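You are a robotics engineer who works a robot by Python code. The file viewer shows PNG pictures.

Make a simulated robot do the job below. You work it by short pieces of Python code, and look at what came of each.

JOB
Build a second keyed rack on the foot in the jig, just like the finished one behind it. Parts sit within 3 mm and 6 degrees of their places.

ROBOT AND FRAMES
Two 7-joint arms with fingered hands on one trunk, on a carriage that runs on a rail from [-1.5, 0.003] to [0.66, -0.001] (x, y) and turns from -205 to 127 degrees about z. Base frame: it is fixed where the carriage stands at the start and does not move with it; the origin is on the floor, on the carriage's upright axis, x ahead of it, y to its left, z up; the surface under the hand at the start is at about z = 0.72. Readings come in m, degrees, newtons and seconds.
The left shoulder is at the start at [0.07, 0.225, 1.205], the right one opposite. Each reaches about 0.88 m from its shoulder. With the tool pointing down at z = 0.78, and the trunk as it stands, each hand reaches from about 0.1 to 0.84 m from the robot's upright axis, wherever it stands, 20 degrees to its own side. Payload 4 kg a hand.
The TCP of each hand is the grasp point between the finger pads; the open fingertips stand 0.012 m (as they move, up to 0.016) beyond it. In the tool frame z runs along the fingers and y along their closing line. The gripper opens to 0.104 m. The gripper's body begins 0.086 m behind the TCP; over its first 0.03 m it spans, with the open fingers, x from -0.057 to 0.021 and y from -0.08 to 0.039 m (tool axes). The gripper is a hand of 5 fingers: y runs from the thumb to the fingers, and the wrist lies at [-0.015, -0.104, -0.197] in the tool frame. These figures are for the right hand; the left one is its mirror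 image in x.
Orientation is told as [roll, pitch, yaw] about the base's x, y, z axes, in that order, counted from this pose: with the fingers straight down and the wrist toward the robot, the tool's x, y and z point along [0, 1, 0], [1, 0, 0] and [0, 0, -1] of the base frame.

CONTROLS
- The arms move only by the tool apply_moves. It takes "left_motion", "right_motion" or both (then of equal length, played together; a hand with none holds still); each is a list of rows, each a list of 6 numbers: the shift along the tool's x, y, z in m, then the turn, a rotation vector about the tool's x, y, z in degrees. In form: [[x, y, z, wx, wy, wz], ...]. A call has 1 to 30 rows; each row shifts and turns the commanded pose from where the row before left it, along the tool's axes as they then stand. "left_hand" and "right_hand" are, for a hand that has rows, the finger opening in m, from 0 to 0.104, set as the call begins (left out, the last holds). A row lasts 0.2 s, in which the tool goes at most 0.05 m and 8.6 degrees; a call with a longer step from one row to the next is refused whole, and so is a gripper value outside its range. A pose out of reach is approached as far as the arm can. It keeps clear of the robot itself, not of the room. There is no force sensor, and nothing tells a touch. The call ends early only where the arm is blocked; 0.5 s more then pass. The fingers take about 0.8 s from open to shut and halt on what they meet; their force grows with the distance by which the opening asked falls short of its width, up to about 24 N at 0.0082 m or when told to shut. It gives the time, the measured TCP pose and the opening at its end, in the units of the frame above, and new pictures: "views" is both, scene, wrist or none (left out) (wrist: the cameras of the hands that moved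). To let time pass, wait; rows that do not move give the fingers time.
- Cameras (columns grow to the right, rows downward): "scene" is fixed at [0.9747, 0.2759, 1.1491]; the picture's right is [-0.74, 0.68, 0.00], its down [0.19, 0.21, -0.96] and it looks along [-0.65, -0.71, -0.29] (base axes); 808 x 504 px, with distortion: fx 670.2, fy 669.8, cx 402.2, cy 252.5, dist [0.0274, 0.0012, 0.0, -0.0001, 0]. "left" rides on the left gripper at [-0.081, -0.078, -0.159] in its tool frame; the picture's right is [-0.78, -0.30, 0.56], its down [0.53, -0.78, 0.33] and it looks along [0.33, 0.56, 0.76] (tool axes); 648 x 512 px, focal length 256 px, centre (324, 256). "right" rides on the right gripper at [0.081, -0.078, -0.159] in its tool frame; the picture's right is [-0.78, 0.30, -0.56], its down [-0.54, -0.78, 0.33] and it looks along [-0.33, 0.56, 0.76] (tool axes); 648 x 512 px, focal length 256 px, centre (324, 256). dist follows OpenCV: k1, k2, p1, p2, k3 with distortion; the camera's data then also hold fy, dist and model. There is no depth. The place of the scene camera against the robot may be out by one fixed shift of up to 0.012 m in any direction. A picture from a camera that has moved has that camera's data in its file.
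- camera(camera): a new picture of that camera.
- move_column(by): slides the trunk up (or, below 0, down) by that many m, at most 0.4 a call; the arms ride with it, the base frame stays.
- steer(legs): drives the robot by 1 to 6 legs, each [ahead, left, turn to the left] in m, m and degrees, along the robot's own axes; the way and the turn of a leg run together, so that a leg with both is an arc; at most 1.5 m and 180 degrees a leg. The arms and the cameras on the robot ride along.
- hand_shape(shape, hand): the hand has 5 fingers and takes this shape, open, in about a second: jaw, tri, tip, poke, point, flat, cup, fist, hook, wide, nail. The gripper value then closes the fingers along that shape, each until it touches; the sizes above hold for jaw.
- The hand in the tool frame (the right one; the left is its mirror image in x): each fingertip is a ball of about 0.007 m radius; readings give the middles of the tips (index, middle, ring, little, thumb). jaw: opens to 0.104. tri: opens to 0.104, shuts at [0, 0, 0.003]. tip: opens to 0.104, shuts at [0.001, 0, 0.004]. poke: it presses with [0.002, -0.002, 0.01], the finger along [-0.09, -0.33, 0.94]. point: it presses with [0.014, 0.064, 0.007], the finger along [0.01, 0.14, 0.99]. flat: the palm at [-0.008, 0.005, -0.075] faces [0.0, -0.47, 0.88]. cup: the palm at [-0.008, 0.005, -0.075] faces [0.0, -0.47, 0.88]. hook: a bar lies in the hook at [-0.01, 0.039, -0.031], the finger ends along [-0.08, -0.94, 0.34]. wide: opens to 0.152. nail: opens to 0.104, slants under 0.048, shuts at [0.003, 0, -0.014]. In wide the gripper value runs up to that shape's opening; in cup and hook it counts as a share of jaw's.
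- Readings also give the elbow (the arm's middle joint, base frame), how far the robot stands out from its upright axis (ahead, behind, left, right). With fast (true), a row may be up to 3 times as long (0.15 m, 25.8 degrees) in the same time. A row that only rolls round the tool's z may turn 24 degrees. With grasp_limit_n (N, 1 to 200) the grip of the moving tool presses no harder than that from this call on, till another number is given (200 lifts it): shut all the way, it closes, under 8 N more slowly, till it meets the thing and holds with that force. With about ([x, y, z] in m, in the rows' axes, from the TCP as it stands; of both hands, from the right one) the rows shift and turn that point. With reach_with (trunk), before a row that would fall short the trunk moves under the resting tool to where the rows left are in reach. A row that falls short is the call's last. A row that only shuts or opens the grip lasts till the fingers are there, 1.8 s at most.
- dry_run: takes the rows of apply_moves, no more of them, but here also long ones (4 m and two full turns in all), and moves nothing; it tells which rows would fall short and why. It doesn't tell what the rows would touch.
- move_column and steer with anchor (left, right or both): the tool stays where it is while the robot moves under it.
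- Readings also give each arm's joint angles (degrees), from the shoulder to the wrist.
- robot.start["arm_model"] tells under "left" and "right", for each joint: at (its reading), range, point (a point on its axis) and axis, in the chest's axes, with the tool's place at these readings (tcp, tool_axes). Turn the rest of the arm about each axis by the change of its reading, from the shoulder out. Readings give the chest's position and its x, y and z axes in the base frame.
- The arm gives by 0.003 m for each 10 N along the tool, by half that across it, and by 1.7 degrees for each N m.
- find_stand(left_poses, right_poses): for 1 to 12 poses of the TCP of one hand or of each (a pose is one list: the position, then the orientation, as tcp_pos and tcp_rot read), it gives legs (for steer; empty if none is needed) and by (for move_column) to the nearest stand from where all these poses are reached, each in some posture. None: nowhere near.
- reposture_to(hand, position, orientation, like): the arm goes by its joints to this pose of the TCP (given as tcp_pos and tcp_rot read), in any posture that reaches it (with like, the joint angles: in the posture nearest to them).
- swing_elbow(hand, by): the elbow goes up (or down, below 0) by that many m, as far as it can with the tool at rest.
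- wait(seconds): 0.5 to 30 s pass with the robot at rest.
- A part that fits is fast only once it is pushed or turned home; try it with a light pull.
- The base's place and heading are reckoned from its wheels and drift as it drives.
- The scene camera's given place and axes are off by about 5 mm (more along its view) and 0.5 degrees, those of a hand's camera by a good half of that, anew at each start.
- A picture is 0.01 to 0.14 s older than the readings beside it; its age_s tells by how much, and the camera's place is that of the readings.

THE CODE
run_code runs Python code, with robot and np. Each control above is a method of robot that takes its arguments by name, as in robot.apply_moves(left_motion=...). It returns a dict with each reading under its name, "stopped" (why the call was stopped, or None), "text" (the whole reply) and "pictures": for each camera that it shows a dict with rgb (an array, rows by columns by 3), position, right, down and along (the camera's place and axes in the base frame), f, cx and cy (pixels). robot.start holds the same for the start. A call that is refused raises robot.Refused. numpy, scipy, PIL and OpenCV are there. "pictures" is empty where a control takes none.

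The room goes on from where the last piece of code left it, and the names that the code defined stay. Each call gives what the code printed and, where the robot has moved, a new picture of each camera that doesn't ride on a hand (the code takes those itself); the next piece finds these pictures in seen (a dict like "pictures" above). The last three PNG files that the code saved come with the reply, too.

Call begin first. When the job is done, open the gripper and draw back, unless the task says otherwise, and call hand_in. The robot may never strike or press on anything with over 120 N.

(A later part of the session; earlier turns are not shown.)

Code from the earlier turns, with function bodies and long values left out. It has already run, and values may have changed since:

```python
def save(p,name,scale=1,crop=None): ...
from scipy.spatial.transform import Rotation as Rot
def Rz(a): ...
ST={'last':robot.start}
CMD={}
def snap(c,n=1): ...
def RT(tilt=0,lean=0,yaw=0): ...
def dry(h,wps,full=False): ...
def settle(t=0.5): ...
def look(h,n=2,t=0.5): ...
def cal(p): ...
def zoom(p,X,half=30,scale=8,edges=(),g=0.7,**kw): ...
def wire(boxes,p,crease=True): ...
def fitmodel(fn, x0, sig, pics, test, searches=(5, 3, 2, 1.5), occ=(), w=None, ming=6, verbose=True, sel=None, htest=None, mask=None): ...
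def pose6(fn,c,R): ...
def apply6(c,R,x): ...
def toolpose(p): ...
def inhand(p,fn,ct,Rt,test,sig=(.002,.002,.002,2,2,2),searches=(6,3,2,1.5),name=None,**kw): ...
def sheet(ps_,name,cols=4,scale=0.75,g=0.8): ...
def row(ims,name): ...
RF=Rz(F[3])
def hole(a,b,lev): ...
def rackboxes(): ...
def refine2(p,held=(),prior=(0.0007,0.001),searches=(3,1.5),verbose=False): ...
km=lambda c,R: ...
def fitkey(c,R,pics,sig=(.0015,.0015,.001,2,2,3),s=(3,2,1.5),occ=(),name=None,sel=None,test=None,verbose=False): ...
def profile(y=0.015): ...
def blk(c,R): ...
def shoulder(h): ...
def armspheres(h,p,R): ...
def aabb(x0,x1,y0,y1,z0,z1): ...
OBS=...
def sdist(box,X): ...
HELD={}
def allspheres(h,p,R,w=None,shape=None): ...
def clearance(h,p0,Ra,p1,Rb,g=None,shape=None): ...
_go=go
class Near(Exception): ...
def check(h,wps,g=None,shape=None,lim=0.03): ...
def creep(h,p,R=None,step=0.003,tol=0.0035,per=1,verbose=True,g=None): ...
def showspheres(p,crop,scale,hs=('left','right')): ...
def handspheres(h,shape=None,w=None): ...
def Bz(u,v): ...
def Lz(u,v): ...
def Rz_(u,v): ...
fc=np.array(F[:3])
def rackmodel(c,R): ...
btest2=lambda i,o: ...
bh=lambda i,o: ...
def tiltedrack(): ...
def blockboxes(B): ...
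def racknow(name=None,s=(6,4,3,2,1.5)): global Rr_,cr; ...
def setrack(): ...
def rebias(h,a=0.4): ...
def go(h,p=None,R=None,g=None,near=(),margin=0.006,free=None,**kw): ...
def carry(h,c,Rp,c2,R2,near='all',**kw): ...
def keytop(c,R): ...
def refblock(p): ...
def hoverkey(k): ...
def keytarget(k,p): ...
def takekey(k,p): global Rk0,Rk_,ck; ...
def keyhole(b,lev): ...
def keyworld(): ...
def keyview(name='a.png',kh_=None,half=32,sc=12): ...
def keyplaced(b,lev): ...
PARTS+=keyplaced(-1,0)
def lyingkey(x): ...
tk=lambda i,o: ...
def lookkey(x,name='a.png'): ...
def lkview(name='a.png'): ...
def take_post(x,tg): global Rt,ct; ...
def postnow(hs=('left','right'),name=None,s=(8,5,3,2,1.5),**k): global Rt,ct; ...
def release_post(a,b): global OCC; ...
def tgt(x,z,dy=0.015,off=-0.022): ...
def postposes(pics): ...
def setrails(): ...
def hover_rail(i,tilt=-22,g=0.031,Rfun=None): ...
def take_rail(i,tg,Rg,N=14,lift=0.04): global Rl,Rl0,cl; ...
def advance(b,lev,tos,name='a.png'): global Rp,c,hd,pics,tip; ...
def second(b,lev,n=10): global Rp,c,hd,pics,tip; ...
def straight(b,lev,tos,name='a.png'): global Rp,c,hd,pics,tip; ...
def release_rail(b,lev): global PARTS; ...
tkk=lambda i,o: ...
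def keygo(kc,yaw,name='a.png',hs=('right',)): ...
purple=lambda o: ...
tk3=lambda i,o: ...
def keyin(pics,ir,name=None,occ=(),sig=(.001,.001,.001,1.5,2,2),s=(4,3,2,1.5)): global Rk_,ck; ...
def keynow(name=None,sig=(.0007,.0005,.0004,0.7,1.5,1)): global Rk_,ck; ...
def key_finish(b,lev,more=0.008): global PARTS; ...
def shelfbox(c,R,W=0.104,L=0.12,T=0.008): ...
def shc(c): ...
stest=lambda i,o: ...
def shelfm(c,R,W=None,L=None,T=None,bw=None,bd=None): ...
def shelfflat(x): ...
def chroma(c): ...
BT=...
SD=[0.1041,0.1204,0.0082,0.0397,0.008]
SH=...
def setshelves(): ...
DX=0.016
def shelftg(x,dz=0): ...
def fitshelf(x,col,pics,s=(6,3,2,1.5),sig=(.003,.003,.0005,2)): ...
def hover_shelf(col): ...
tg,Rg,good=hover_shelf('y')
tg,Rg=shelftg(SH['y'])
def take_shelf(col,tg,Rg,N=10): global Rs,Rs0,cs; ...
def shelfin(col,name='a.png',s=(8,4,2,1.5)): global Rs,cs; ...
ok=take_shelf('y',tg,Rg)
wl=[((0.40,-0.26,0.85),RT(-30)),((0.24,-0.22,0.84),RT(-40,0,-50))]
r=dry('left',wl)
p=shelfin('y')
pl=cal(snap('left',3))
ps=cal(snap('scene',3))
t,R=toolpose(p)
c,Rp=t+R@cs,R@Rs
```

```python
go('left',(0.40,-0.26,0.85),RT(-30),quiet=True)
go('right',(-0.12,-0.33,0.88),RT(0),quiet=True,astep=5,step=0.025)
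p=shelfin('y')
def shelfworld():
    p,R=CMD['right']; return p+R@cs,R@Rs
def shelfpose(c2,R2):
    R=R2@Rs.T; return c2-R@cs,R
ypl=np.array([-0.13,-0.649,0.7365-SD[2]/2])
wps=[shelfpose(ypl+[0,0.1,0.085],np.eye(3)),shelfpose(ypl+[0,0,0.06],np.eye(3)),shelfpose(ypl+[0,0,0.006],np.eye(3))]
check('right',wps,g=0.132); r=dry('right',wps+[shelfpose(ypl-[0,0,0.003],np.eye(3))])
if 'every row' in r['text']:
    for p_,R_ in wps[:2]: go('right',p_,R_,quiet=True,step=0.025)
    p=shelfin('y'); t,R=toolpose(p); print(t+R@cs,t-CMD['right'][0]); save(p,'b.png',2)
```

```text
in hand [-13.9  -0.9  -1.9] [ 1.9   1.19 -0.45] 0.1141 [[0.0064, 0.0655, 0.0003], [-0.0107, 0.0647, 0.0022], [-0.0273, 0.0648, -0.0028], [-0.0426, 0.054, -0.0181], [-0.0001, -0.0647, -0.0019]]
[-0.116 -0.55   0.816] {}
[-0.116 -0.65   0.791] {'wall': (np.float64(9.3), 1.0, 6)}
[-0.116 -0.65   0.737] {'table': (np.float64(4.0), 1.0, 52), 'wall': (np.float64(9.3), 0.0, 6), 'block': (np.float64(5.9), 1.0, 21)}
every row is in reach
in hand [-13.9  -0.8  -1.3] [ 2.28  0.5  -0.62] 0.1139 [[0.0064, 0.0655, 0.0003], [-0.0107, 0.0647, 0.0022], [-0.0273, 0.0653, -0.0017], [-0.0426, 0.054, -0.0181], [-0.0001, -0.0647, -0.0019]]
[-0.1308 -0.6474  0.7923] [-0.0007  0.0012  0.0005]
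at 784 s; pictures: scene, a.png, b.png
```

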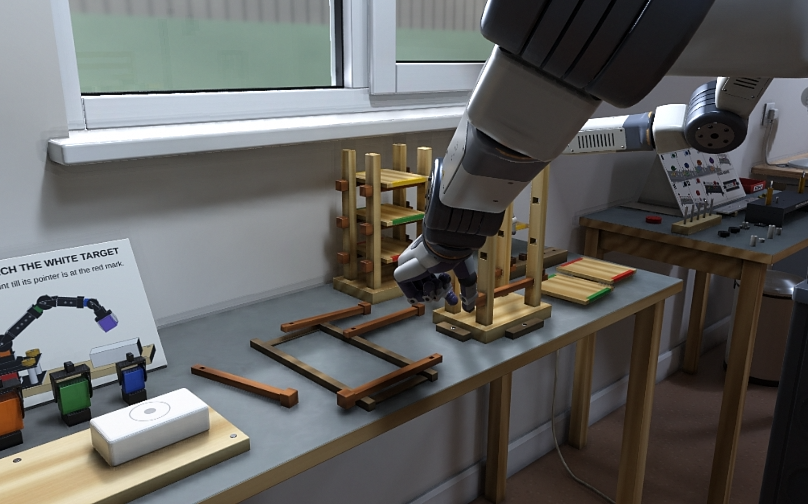

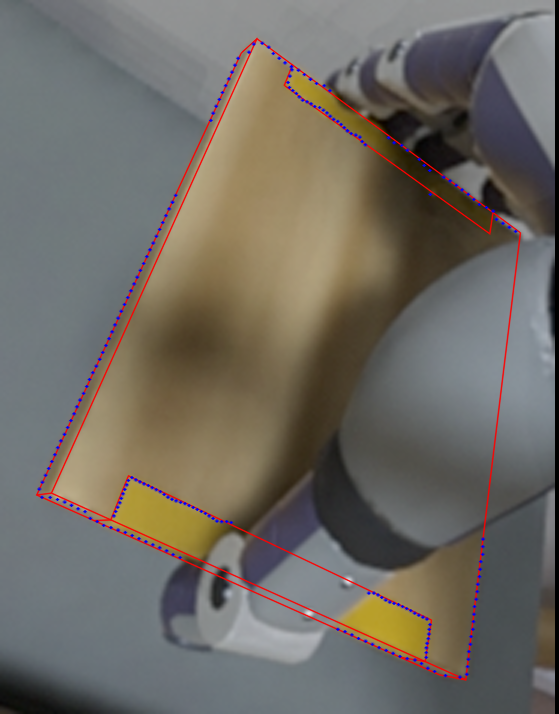

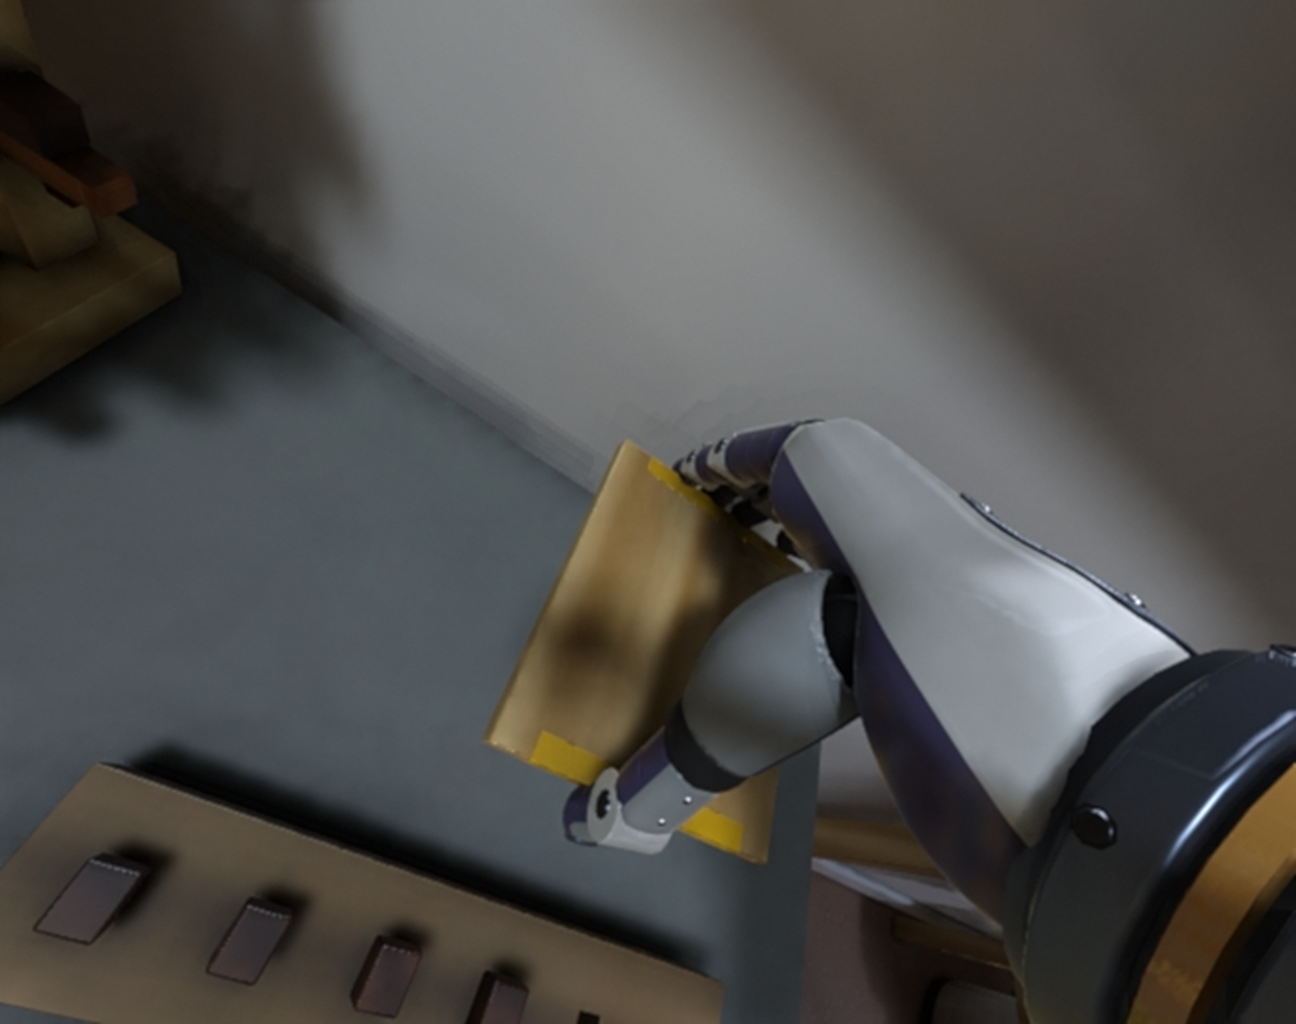

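```python
ypl[1]=-0.651
go('right',*shelfpose(ypl+[0,0,0.012],np.eye(3)),quiet=True,step=0.012,near=('table',))
creep('right',shelfpose(ypl-[0,0,0.001],np.eye(3))[0],step=0.003,tol=0.003)
_go('right',g=0.130,hold=4); HELD['right']=None; print(ST['last']['right_fingertips'])
_go('right',CMD['right'][0]+[0,0,0.03],step=0.008,quiet=True)
p=cal(look('right')); x,pts=fitshelf([ypl[0],ypl[1],0.7365,0],'y',[p]); SH['y']=x; setshelves()
row([zoom(p,x[:3],(200,170),3,wire(shelfflat(list(x)+SD)[0],p),pts=pts[0],g=0.7)],'b.png')
go('right',CMD['right'][0]+[0,0.01,0.05],quiet=True)
tg,Rg,good=hover_shelf('r'); print(good)
```

```text
creep ok cmd [-0.1161 -0.6517  0.7303] meas [-0.1157 -0.6512  0.733 ] [0.8, -2.7, -89.5] lag mm [0.3 1.  0.6 1.1 2.7]
right at [-0.1159 -0.6531  0.7311] [0.8, -2.7, -89.4] err mm [ 0.2 -1.4  0.8] deg [-0.1 -0.3  0. ] w 0.1314
[[0.0058, 0.0716, -0.0058], [-0.0107, 0.0717, -0.0037], [-0.027, 0.0724, -0.0081], [-0.0426, 0.0685, -0.0284], [-0.0003, -0.0723, -0.0053]]
y [-0.1306 -0.6516  0.7368 -0.2166] [175]
r [-0.181  -0.4146  0.736   2.0973] [249]
r [-0.1809 -0.4151  0.7369  1.8297] [185]
cam-cmd [ 0.5 -0.3  0.9] [[0.0068, 0.0749, -0.0075], [-0.0102, 0.075, -0.0061], [-0.0271, 0.076, -0.0102], [-0.043, 0.0704, -0.03], [0.0002, -0.0764, -0.008]]
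[-0.165 -0.414  0.73 ] {'table': (np.float64(8.5), 1.0, 0), 'block': (np.float64(10.1), 1.0, 6), 'shelves': (np.float64(7.6), 1.0, 2)}
every row is in reach
True
at 797 s; pictures: scene, b.png, a.png
```

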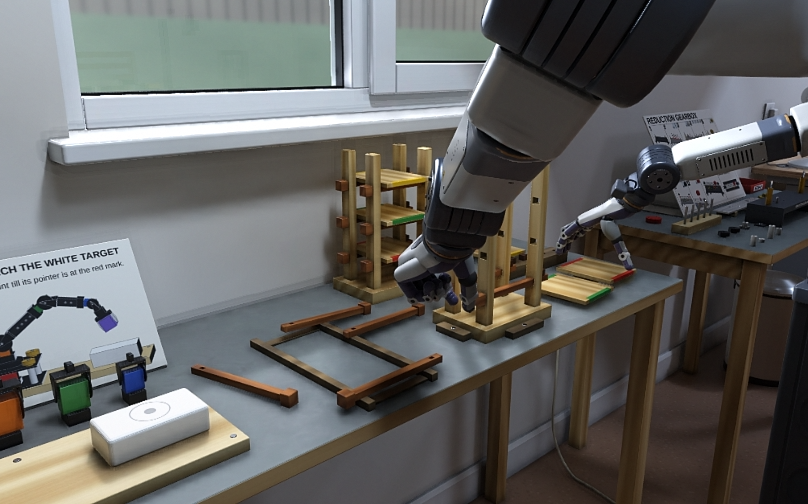

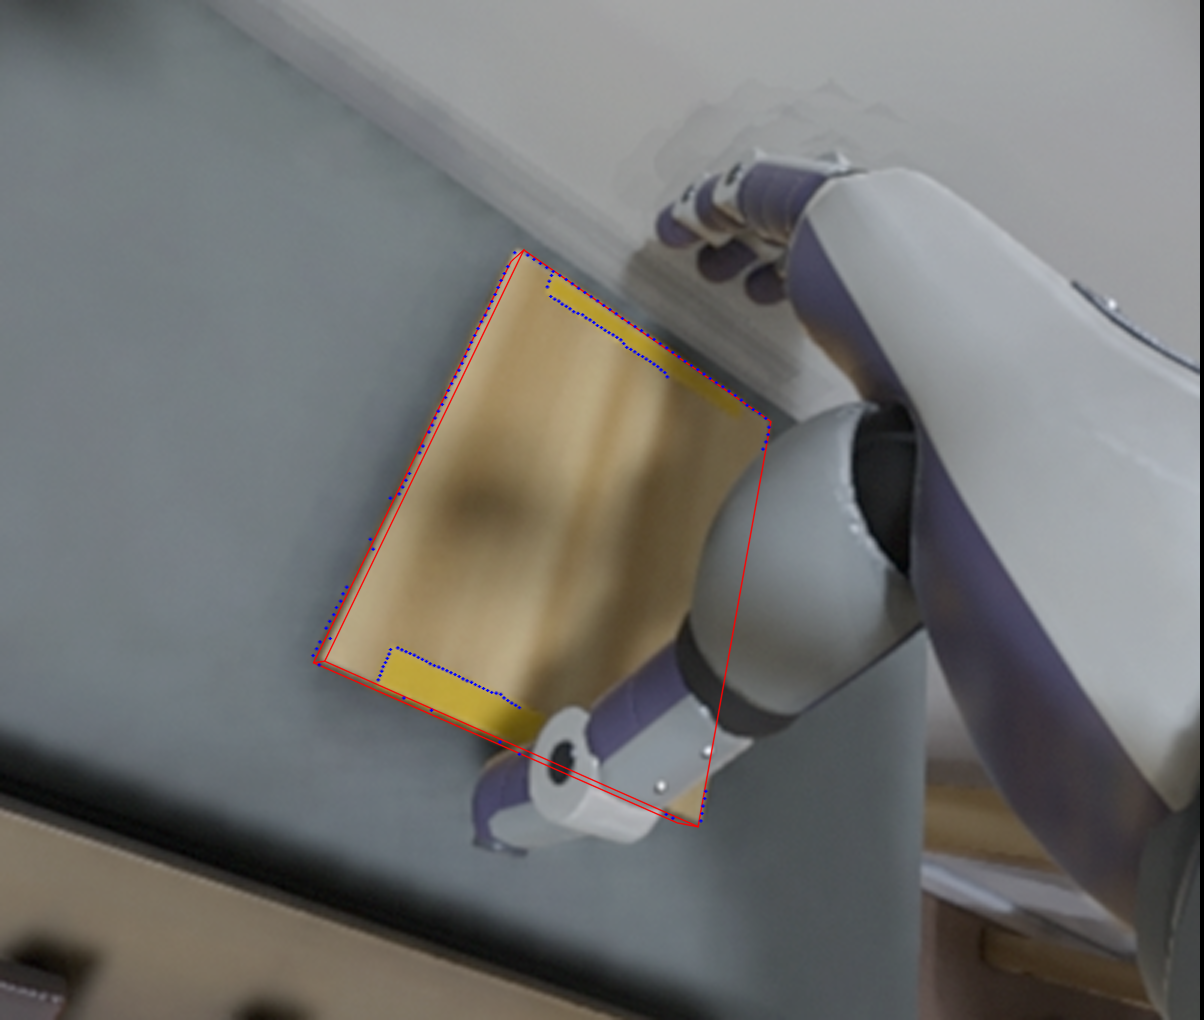

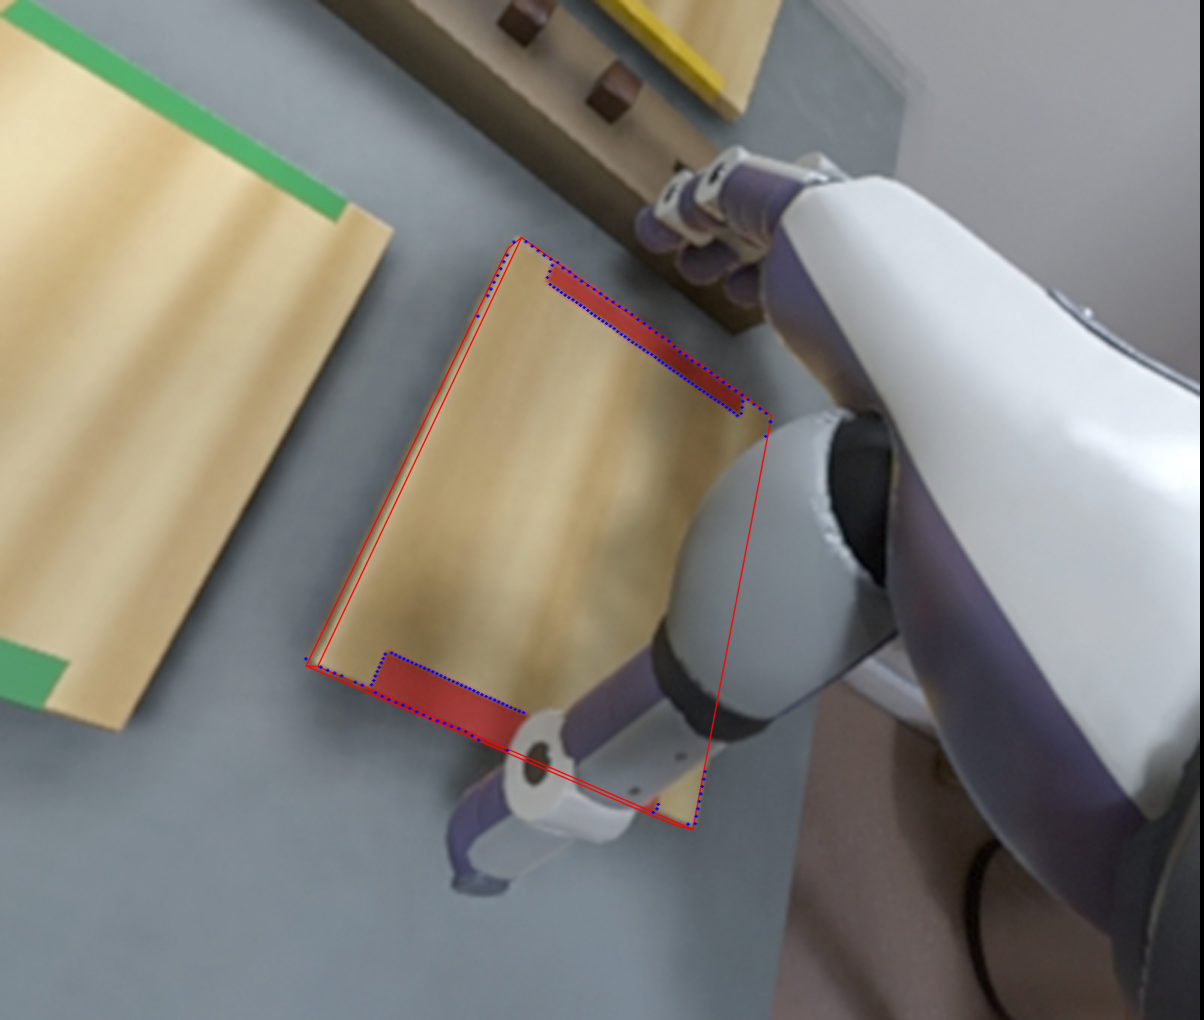

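```python
ok=take_shelf('r',tg,Rg); print(ok)
def shelfgoal(lev,out=0,up=0): return np.array([fc[0],fc[1],hole(1,1,lev)[2]+0.005+SD[2]/2])+RF@np.array([0,out,up])
if ok:
    p=shelfin('r'); lev=0
    wps=[shelfpose(np.array([-0.15,-0.33,0.81]),RF),shelfpose(np.array([-0.06,-0.255,0.815]),RF),shelfpose(shelfgoal(lev,0.144,0.018),RF)]
    rest=[shelfpose(shelfgoal(lev,0.0,0.016),RF),shelfpose(shelfgoal(lev,0,0),RF)]
    check('right',wps); H=HELD['right']; HELD['right']=None; check('right',wps+rest); HELD['right']=H; dry('right',wps+rest)
```

```text
creep ok cmd [-0.1652 -0.4144  0.7296] meas [-0.1663 -0.4139  0.7296] [-0.3, 0.2, -88.0] lag mm [-0.1  0.4  0.1  0.1  1.6  0. ]
right at [-0.1659 -0.4143  0.7315] [-0.2, 0.1, -88.0] err mm [-0.7  0.1  1.9] deg [0.1 0.2 0.2] w 0.1153
[[0.006, 0.0649, -0.0022], [-0.0113, 0.0631, 0.002], [-0.0275, 0.0635, -0.0025], [-0.0435, 0.0562, -0.0186], [-0.0002, -0.0658, -0.0021]]
in hand [-15.3   1.1  -1.3]
right at [-0.1656 -0.4134  0.7704] [-0.2, 0.2, -88.0] err mm [-0.4  1.   0.8] deg [0.2 0.2 0.2] w 0.1163
True
in hand [-14.   -1.8  -2.7] [ 1.8   0.23 -0.17] 0.1163 [[0.006, 0.0649, -0.0022], [-0.0113, 0.0631, 0.002], [-0.0275, 0.0635, -0.0025], [-0.0435, 0.0562, -0.0186], [-0.0003, -0.0651, -0.0033]]
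[-0.136 -0.332  0.807] {}
[-0.046 -0.257  0.812] {}
[ 0.174 -0.257  0.811] {'rack': (np.float64(18.4), 0.67, 6)}
[-0.136 -0.332  0.807] {}
[-0.046 -0.257  0.812] {}
[ 0.174 -0.257  0.811] {'rack': (np.float64(18.4), 0.67, 6)}
[ 0.174 -0.401  0.809] {'rack': (np.float64(10.1), 0.79, 35), 'rail': (np.float64(14.5), 0.79, 0)}
[ 0.174 -0.401  0.793] {'rack': (np.float64(11.2), 0.0, 34), 'rail': (np.float64(16.3), 1.0, 20)}
every row is in reach
at 806 s; pictures: scene, a.png
```

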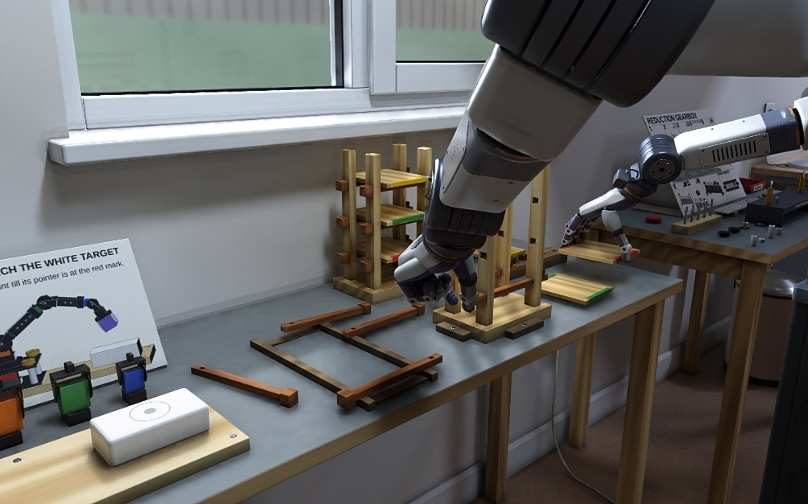

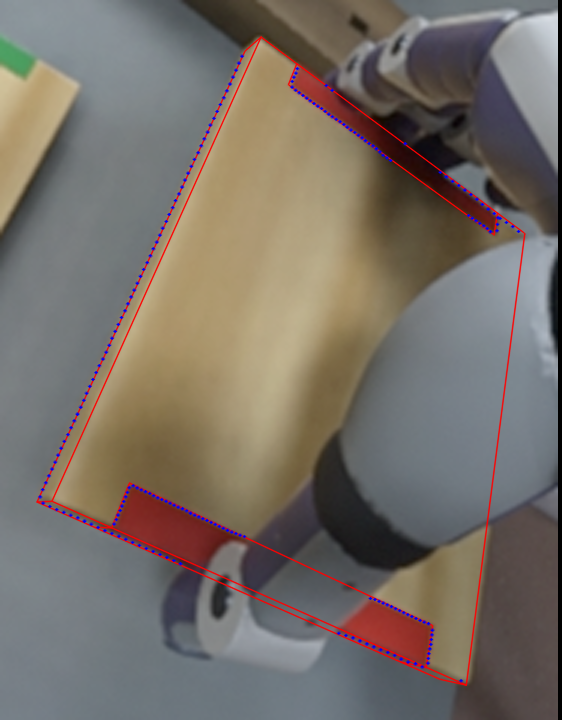

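```python
go('left',(0.42,-0.40,0.83),RT(-38),quiet=True)
for p_,R_ in wps: go('right',p_,R_,quiet=True,step=0.025)
def shelfnow(col,lev,name=None,t=0.5,s=(5,3,2,1.5)):
    global cs,Rs
    if t: settle(t)
    c,Rp=shelfworld(); hb=[(c,Rp,np.array([0.054,0.062,0.012]))]
    pics=[refine2(snap(h,2),hb) for h in ('right','left','scene')]; tt,R=toolpose(pics[0]); c,Rp=tt+R@cs,R@Rs
    occ=[(q[0],q[1],q[2]+0.0015) for q in rackboxes()]; f=pose6(shelfm,c,Rp)
    x,pts=fitmodel(f,np.zeros(6),[.001,.001,.001,1,1,1],pics,stest,searches=s,ming=3,htest=BT[col],occ=occ,verbose=False)
    c,Rp=apply6(c,Rp,x); cs,Rs=R.T@(c-tt),R.T@Rp; e=RF.T@(c-shelfgoal(lev)); a=Rot.from_matrix(Rp@RF.T).as_rotvec(degrees=True)
    print([len(q) for q in pts],'shelf-goal',np.round(e*1000,1),'rot',np.round(a,2),'dc',[round(float(np.abs(q.get('dcorr',np.zeros(6))[:3]).max()*1000),1) for q in pics])
    if name: row([zoom(p,c,h_,k_,wire(shelfm(c,Rp)[0],p),pts=q,g=0.7) for p,q,h_,k_ in zip(pics,pts,(130,90,55),(2.5,3.5,5.5))],name)
    return c,Rp,e,a,pics
c,Rp,e,a,pics=shelfnow('r',0,'a.png'); sheet(pics[:2],'b.png',cols=2,scale=1.4)
```

```text
[127, 37, 103] shelf-goal [ -0.4 143.6  17.7] rot [-0.58  0.49  0.1 ] dc [0.5, 0.4, 0.1]
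at 813 s; pictures: scene, a.png, b.png
```

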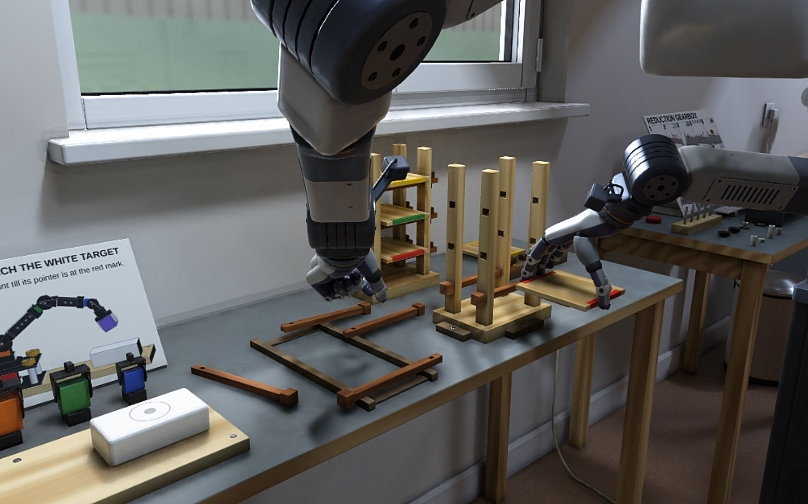

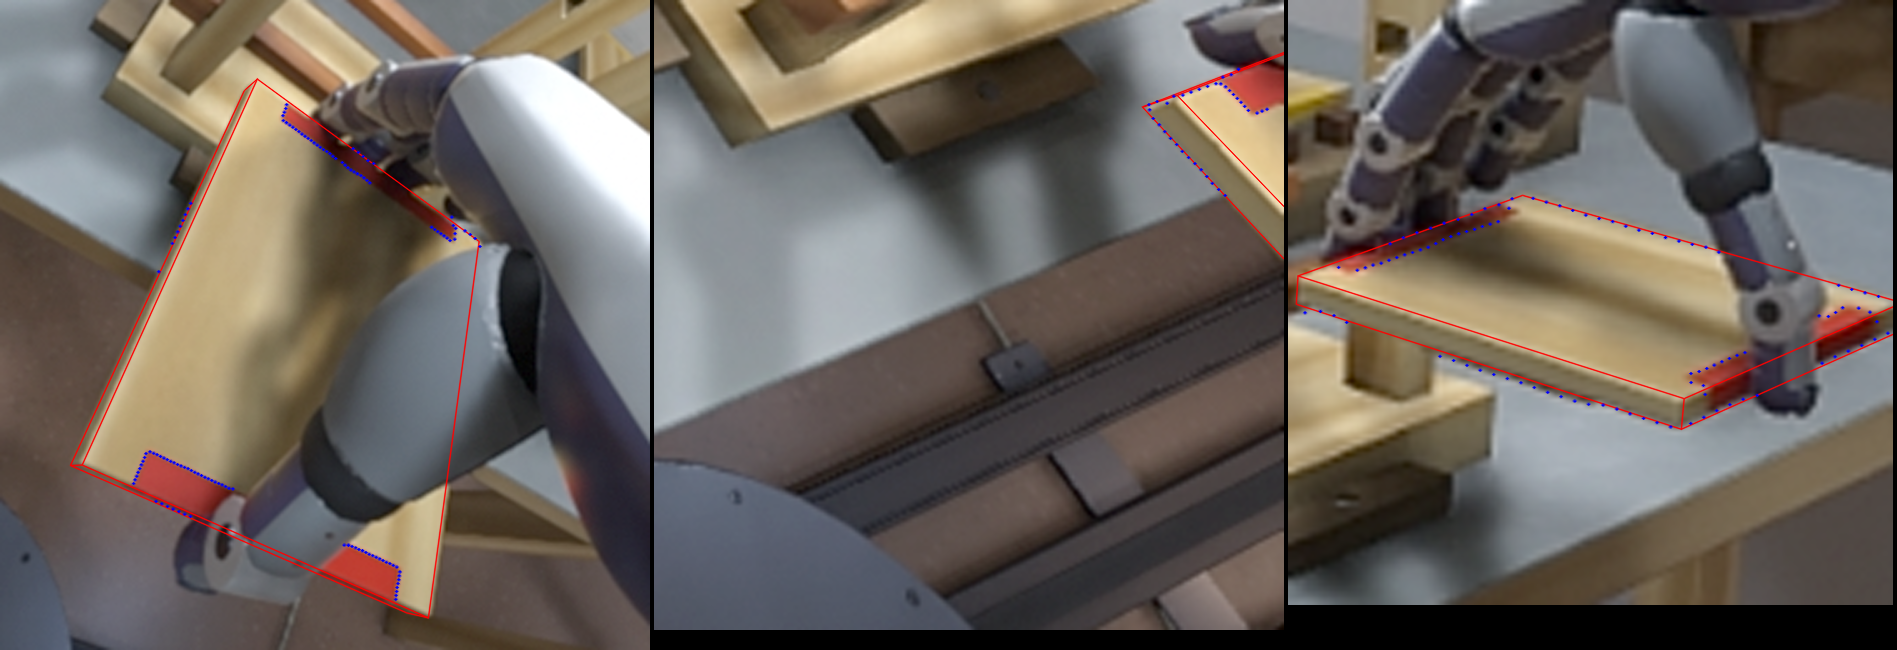

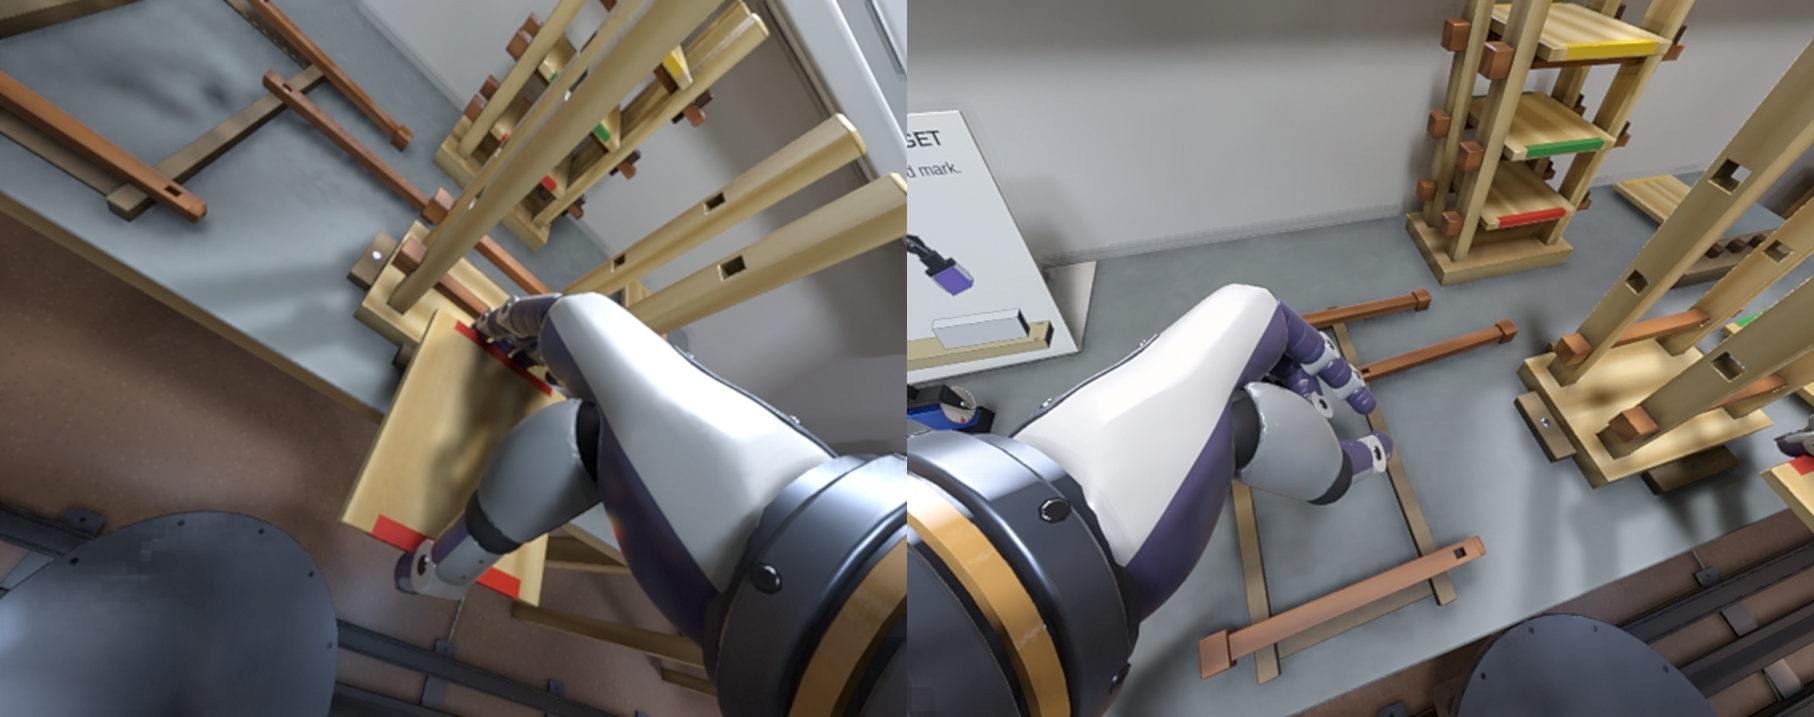

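```python
def shelf_slide(col,lev,outs,up=0.014,name='a.png'):
    global c,Rp,e,a,pics
    for o in outs:
        carry('right',c,Rp,shelfgoal(lev,o,up),RF,step=0.008,quiet=True)
        c,Rp,e,a,pics=shelfnow(col,lev,name if o==outs[-1] else None,t=0)
        for k in range(2):
            if abs(e[0])+0.06*abs(np.radians(a[2]))<0.0012: break
            carry('right',c,Rp,shelfgoal(lev,o,up),RF,step=0.008,quiet=True); c,Rp,e,a,pics=shelfnow(col,lev,name if o==outs[-1] else None,t=0)
        dc=max(np.abs(q.get('dcorr',np.zeros(6))[:3]).max() for q in pics)
        if abs(e[1]-o)>0.0025 or abs(e[0])+0.06*abs(np.radians(a[2]))>0.0016 or dc>0.003: print('STOP',o); return False
    return True
ok=shelf_slide('r',0,[0.110,0.098,0.07,0.042,0.03,0.0]); print(ok); sheet(pics[:2],'b.png',cols=2,scale=1.4)
```

```text
[136, 39, 47] shelf-goal [  0.2 110.1  13.1] rot [-0.65 -0.67 -0.23] dc [0.6, 0.1, 0.1]
[136, 44, 47] shelf-goal [-0.6 98.7 13.9] rot [ 0.15 -0.04 -0.19] dc [0.2, 0.5, 0.1]
[142, 21, 32] shelf-goal [ 0.  68.4 14.6] rot [ 0.18  0.18 -0.29] dc [0.7, 0.4, 0.1]
[154, 82, 30] shelf-goal [-1.  42.5 13.2] rot [0.25 0.7  0.54] dc [0.8, 0.3, 0.1]
[151, 82, 15] shelf-goal [-0.7 41.7 13.4] rot [-0.14 -0.52  0.06] dc [1.0, 0.2, 0.1]
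[140, 92, 28] shelf-goal [ 0.7 31.  13.3] rot [-0.41 -0.49 -0.01] dc [0.4, 0.4, 0.0]
[79, 50, 10] shelf-goal [-0.5  0.8 15.1] rot [ 0.46  0.19 -0.43] dc [1.0, 0.4, 0.1]
True
at 821 s; pictures: scene, a.png, b.png
```

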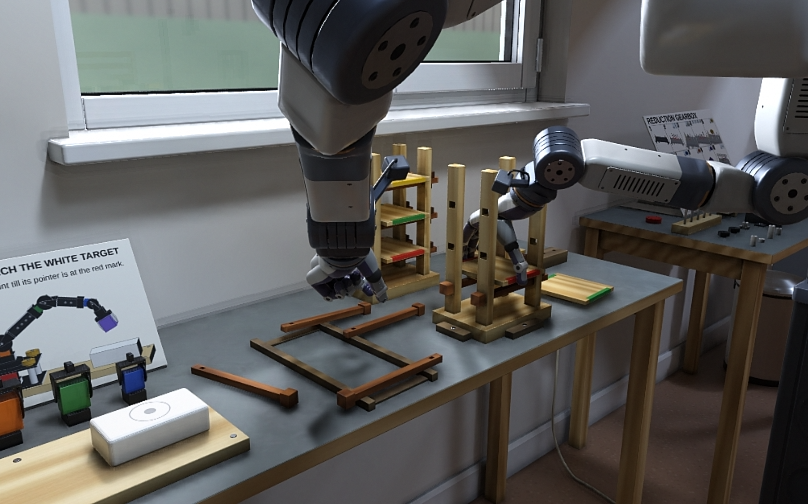

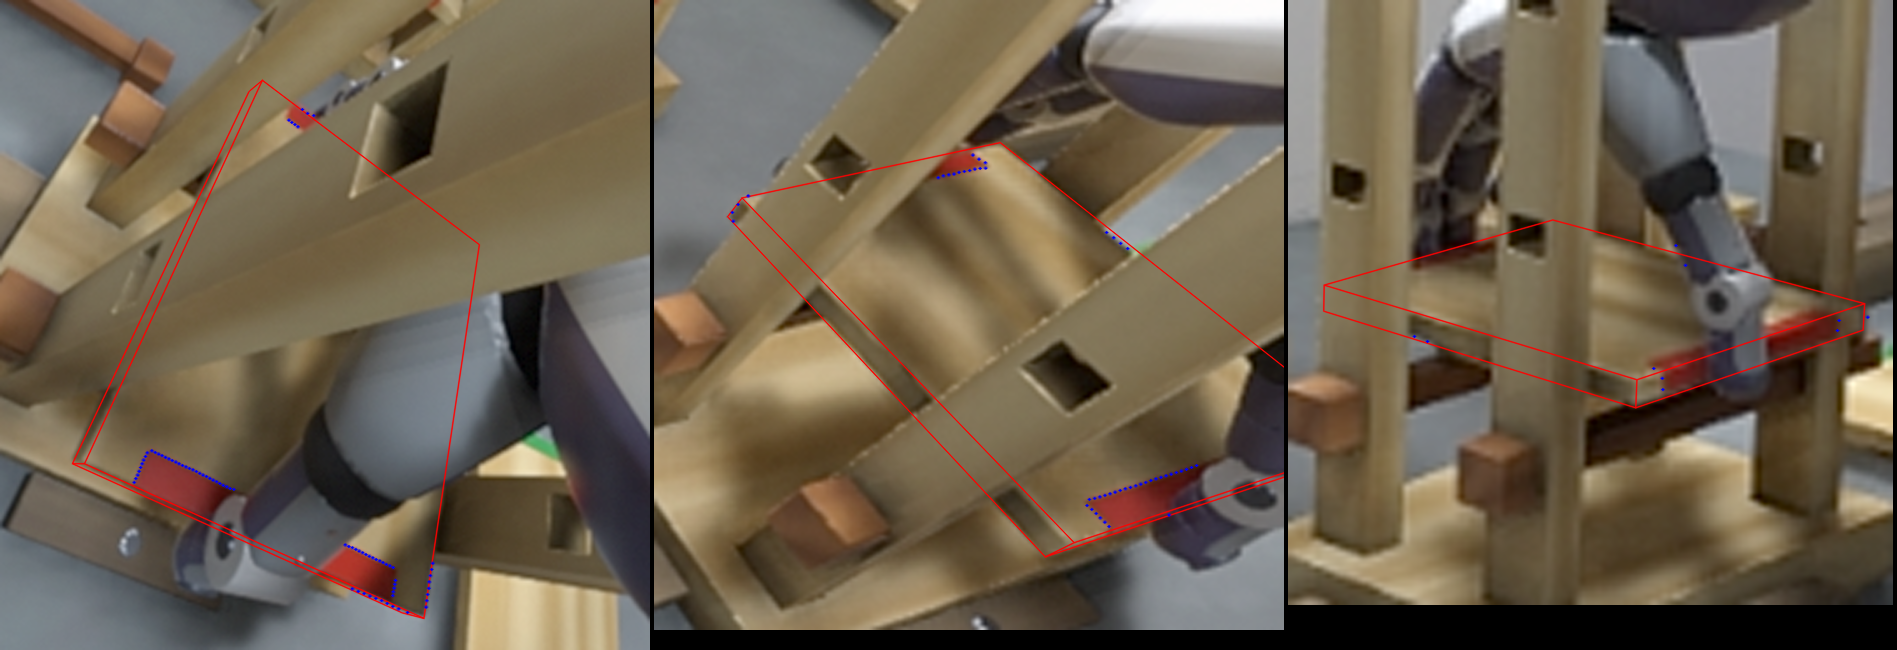

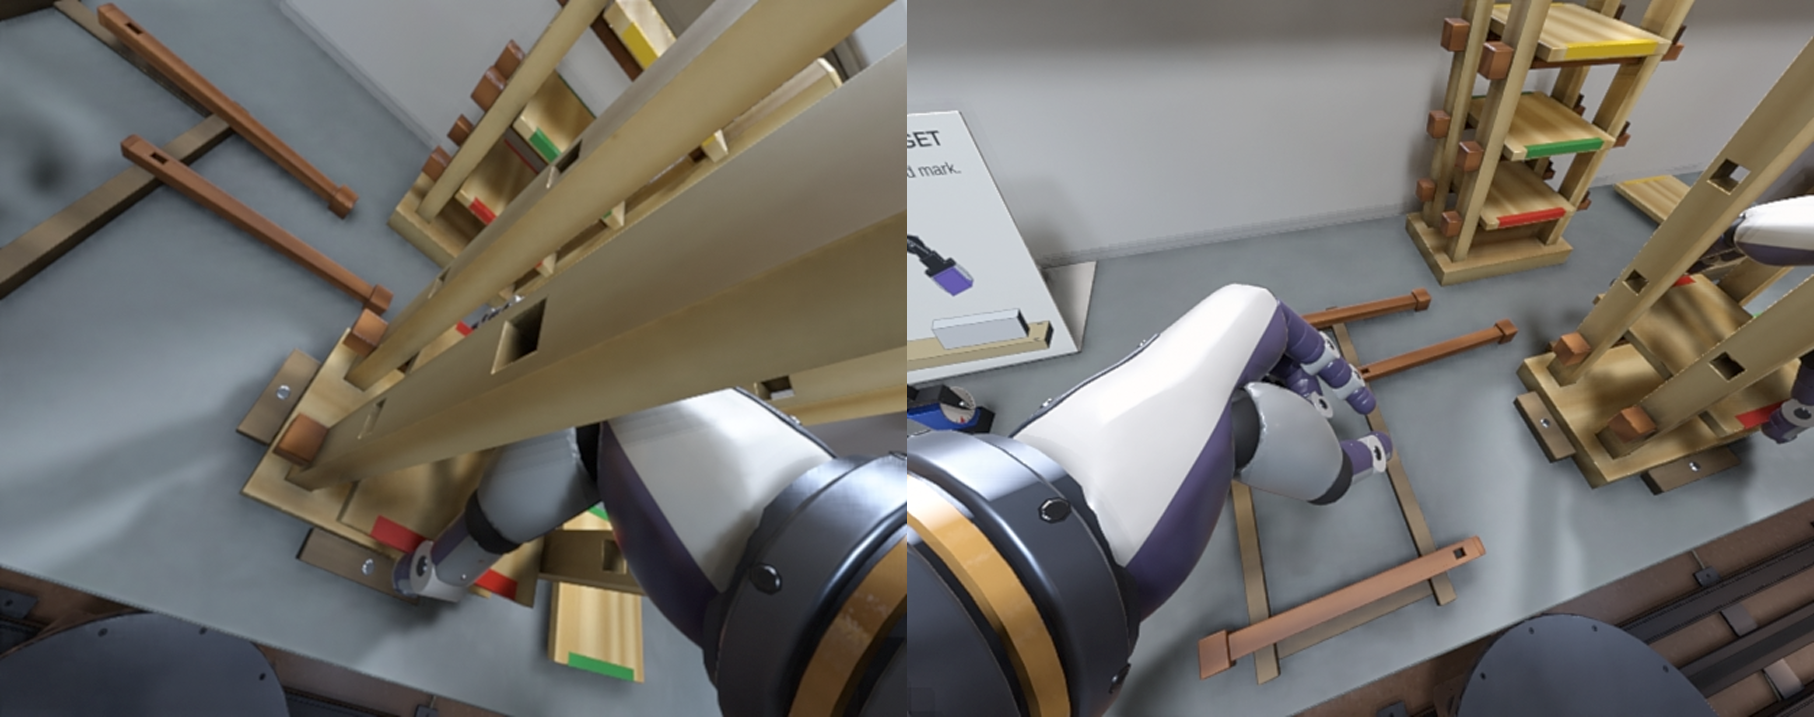

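```python
def shelf_down(col,lev):
    global c,Rp,e,a,pics
    for k in range(4):
        carry('right',c,Rp,shelfgoal(lev,0,0.0098),RF,step=0.005,quiet=True); c,Rp,e,a,pics=shelfnow(col,lev,t=0)
        if np.abs(e[:2]).max()<0.0007 and abs(a[2])<0.5: break
    if np.abs(e[:2]).max()>0.0012: print('not aligned'); return False
    creep('right',CMD['right'][0]-RF@np.array([e[0]*0.5,e[1]*0.5,e[2]-0.004]),step=0.003,tol=0.003); c,Rp,e,a,pics=shelfnow(col,lev,'a.png',t=0)
    if e[2]>0.0058 or np.abs(a[:2]).max()>2: print('not entering'); return False
    creep('right',CMD['right'][0]-[0,0,e[2]+0.0015],step=0.002,tol=0.003); c,Rp,e,a,pics=shelfnow(col,lev,'a.png',t=0)
    return e[2]<0.001
ok=shelf_down('r',0); print(ok)
```

```text
[74, 50, 23] shelf-goal [0.3 0.3 9.5] rot [-0.22 -0.27 -0.28] dc [0.2, 0.5, 0.1]
creep ok cmd [ 0.1755 -0.4021  0.7992] meas [ 0.1738 -0.4028  0.7961] [-0.4, -1.2, -89.7] lag mm [-1.  -3.1]
[72, 44, 25] shelf-goal [-0.6 -0.5  3.7] rot [-0.52 -0.9   0.17] dc [0.6, 0.3, 0.1]
creep ok cmd [ 0.1755 -0.4021  0.794 ] meas [ 0.1742 -0.4031  0.7937] [-0.4, -1.2, -89.7] lag mm [-2.5 -1.7 -0.3]
[65, 49, 27] shelf-goal [ 0.4 -0.5 -0.6] rot [-0.3  -0.22 -0.01] dc [0.9, 0.4, 0.1]
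True
at 825 s; pictures: scene, a.png
```

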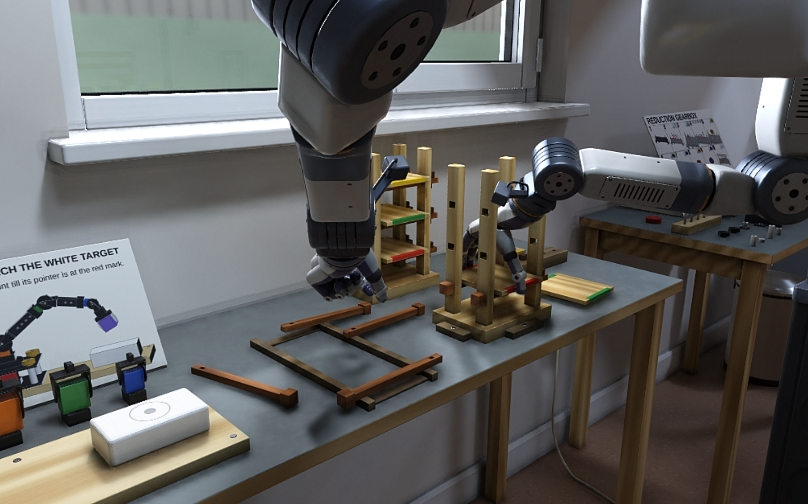

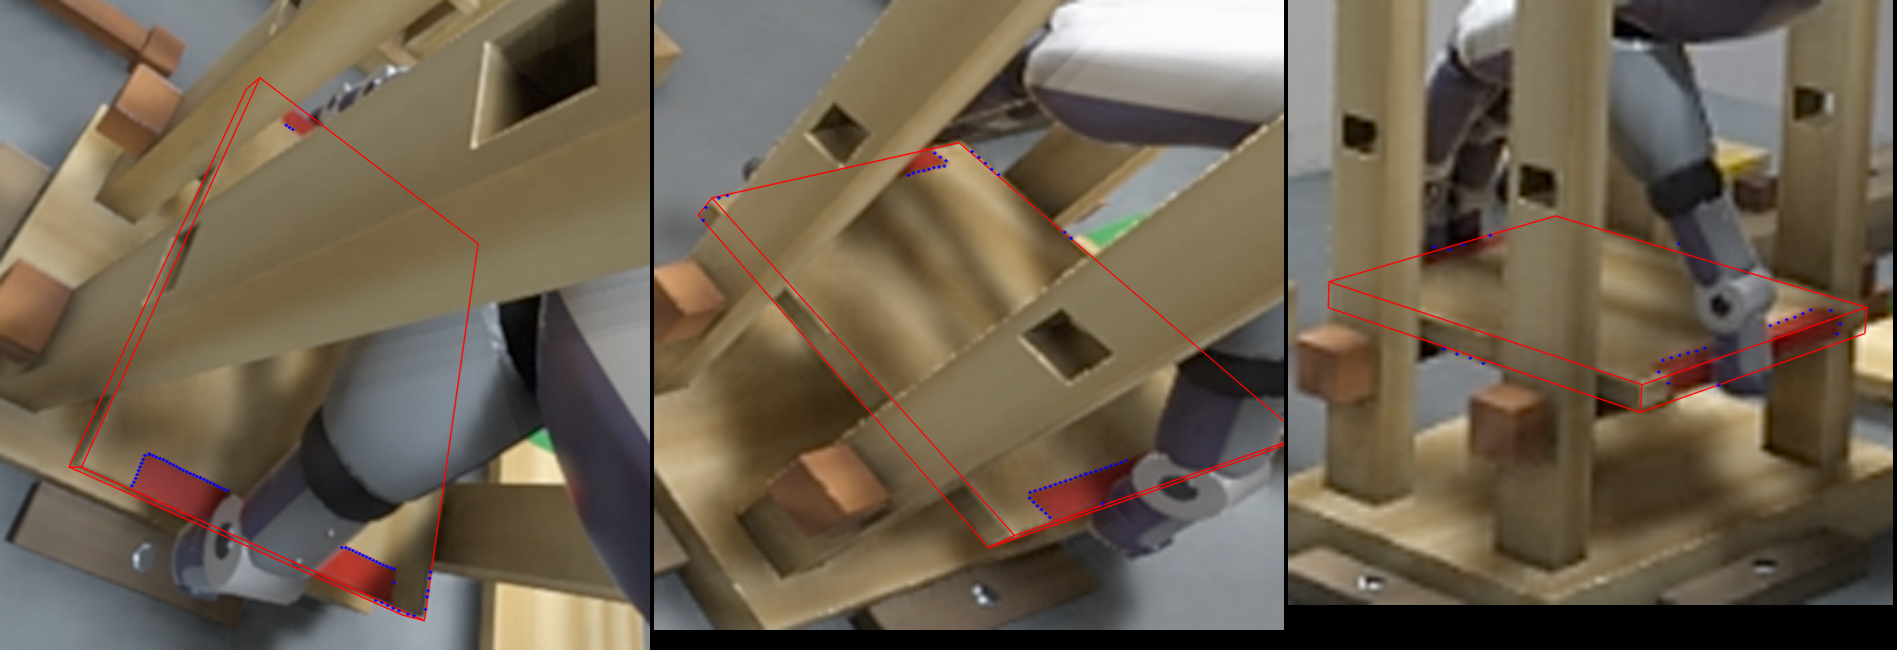

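```python
def shelfplaced(lev): return [(shelfgoal(lev)-[0,0,0.0005],RF,np.array(SD[:3])/2)]
def shelf_check(col,lev,pics,name):
    occ=[(q[0],q[1],q[2]+0.0015) for q in rackboxes()]; f=pose6(shelfm,shelfgoal(lev),RF)
    x,pts=fitmodel(f,np.zeros(6),[.0015,.0015,.0015,1,1,1],pics,stest,searches=(4,3,2,1.5),ming=3,htest=BT[col],occ=occ,verbose=False)
    c,Rp=apply6(shelfgoal(lev),RF,x); print(col,[len(q) for q in pts],'off mm',np.round(x[:3]*1000,1),'deg',np.round(x[3:],2))
    if name: row([zoom(p,c,h_,k_,wire(shelfm(c,Rp)[0],p),pts=q,g=0.7) for p,q,h_,k_ in zip(pics,pts,(130,90,55),(2.5,3.5,5.5))],name)
def shelf_release(col,lev):
    global PARTS
    _go('right',CMD['right'][0]+[0,0,0.0008],g=0.134,hold=5,quiet=True); HELD['right']=None
    go('right',CMD['right'][0]+[0,0,0.028],step=0.008,quiet=True,free=False)
    PARTS+=shelfplaced(lev); setrack()
    go('right',CMD['right'][0]+RF[:,1]*0.148,step=0.015,quiet=True)
    settle(); pics=[refine2(snap(h,2)) for h in ('right','left','scene')]; shelf_check(col,lev,pics,'a.png')
shelf_release('r',0)
```

```text
r [98, 85, 40] off mm [ 0.2 -0.3 -0.6] deg [-0.12  0.03  0.05]
at 831 s; pictures: scene, a.png
```

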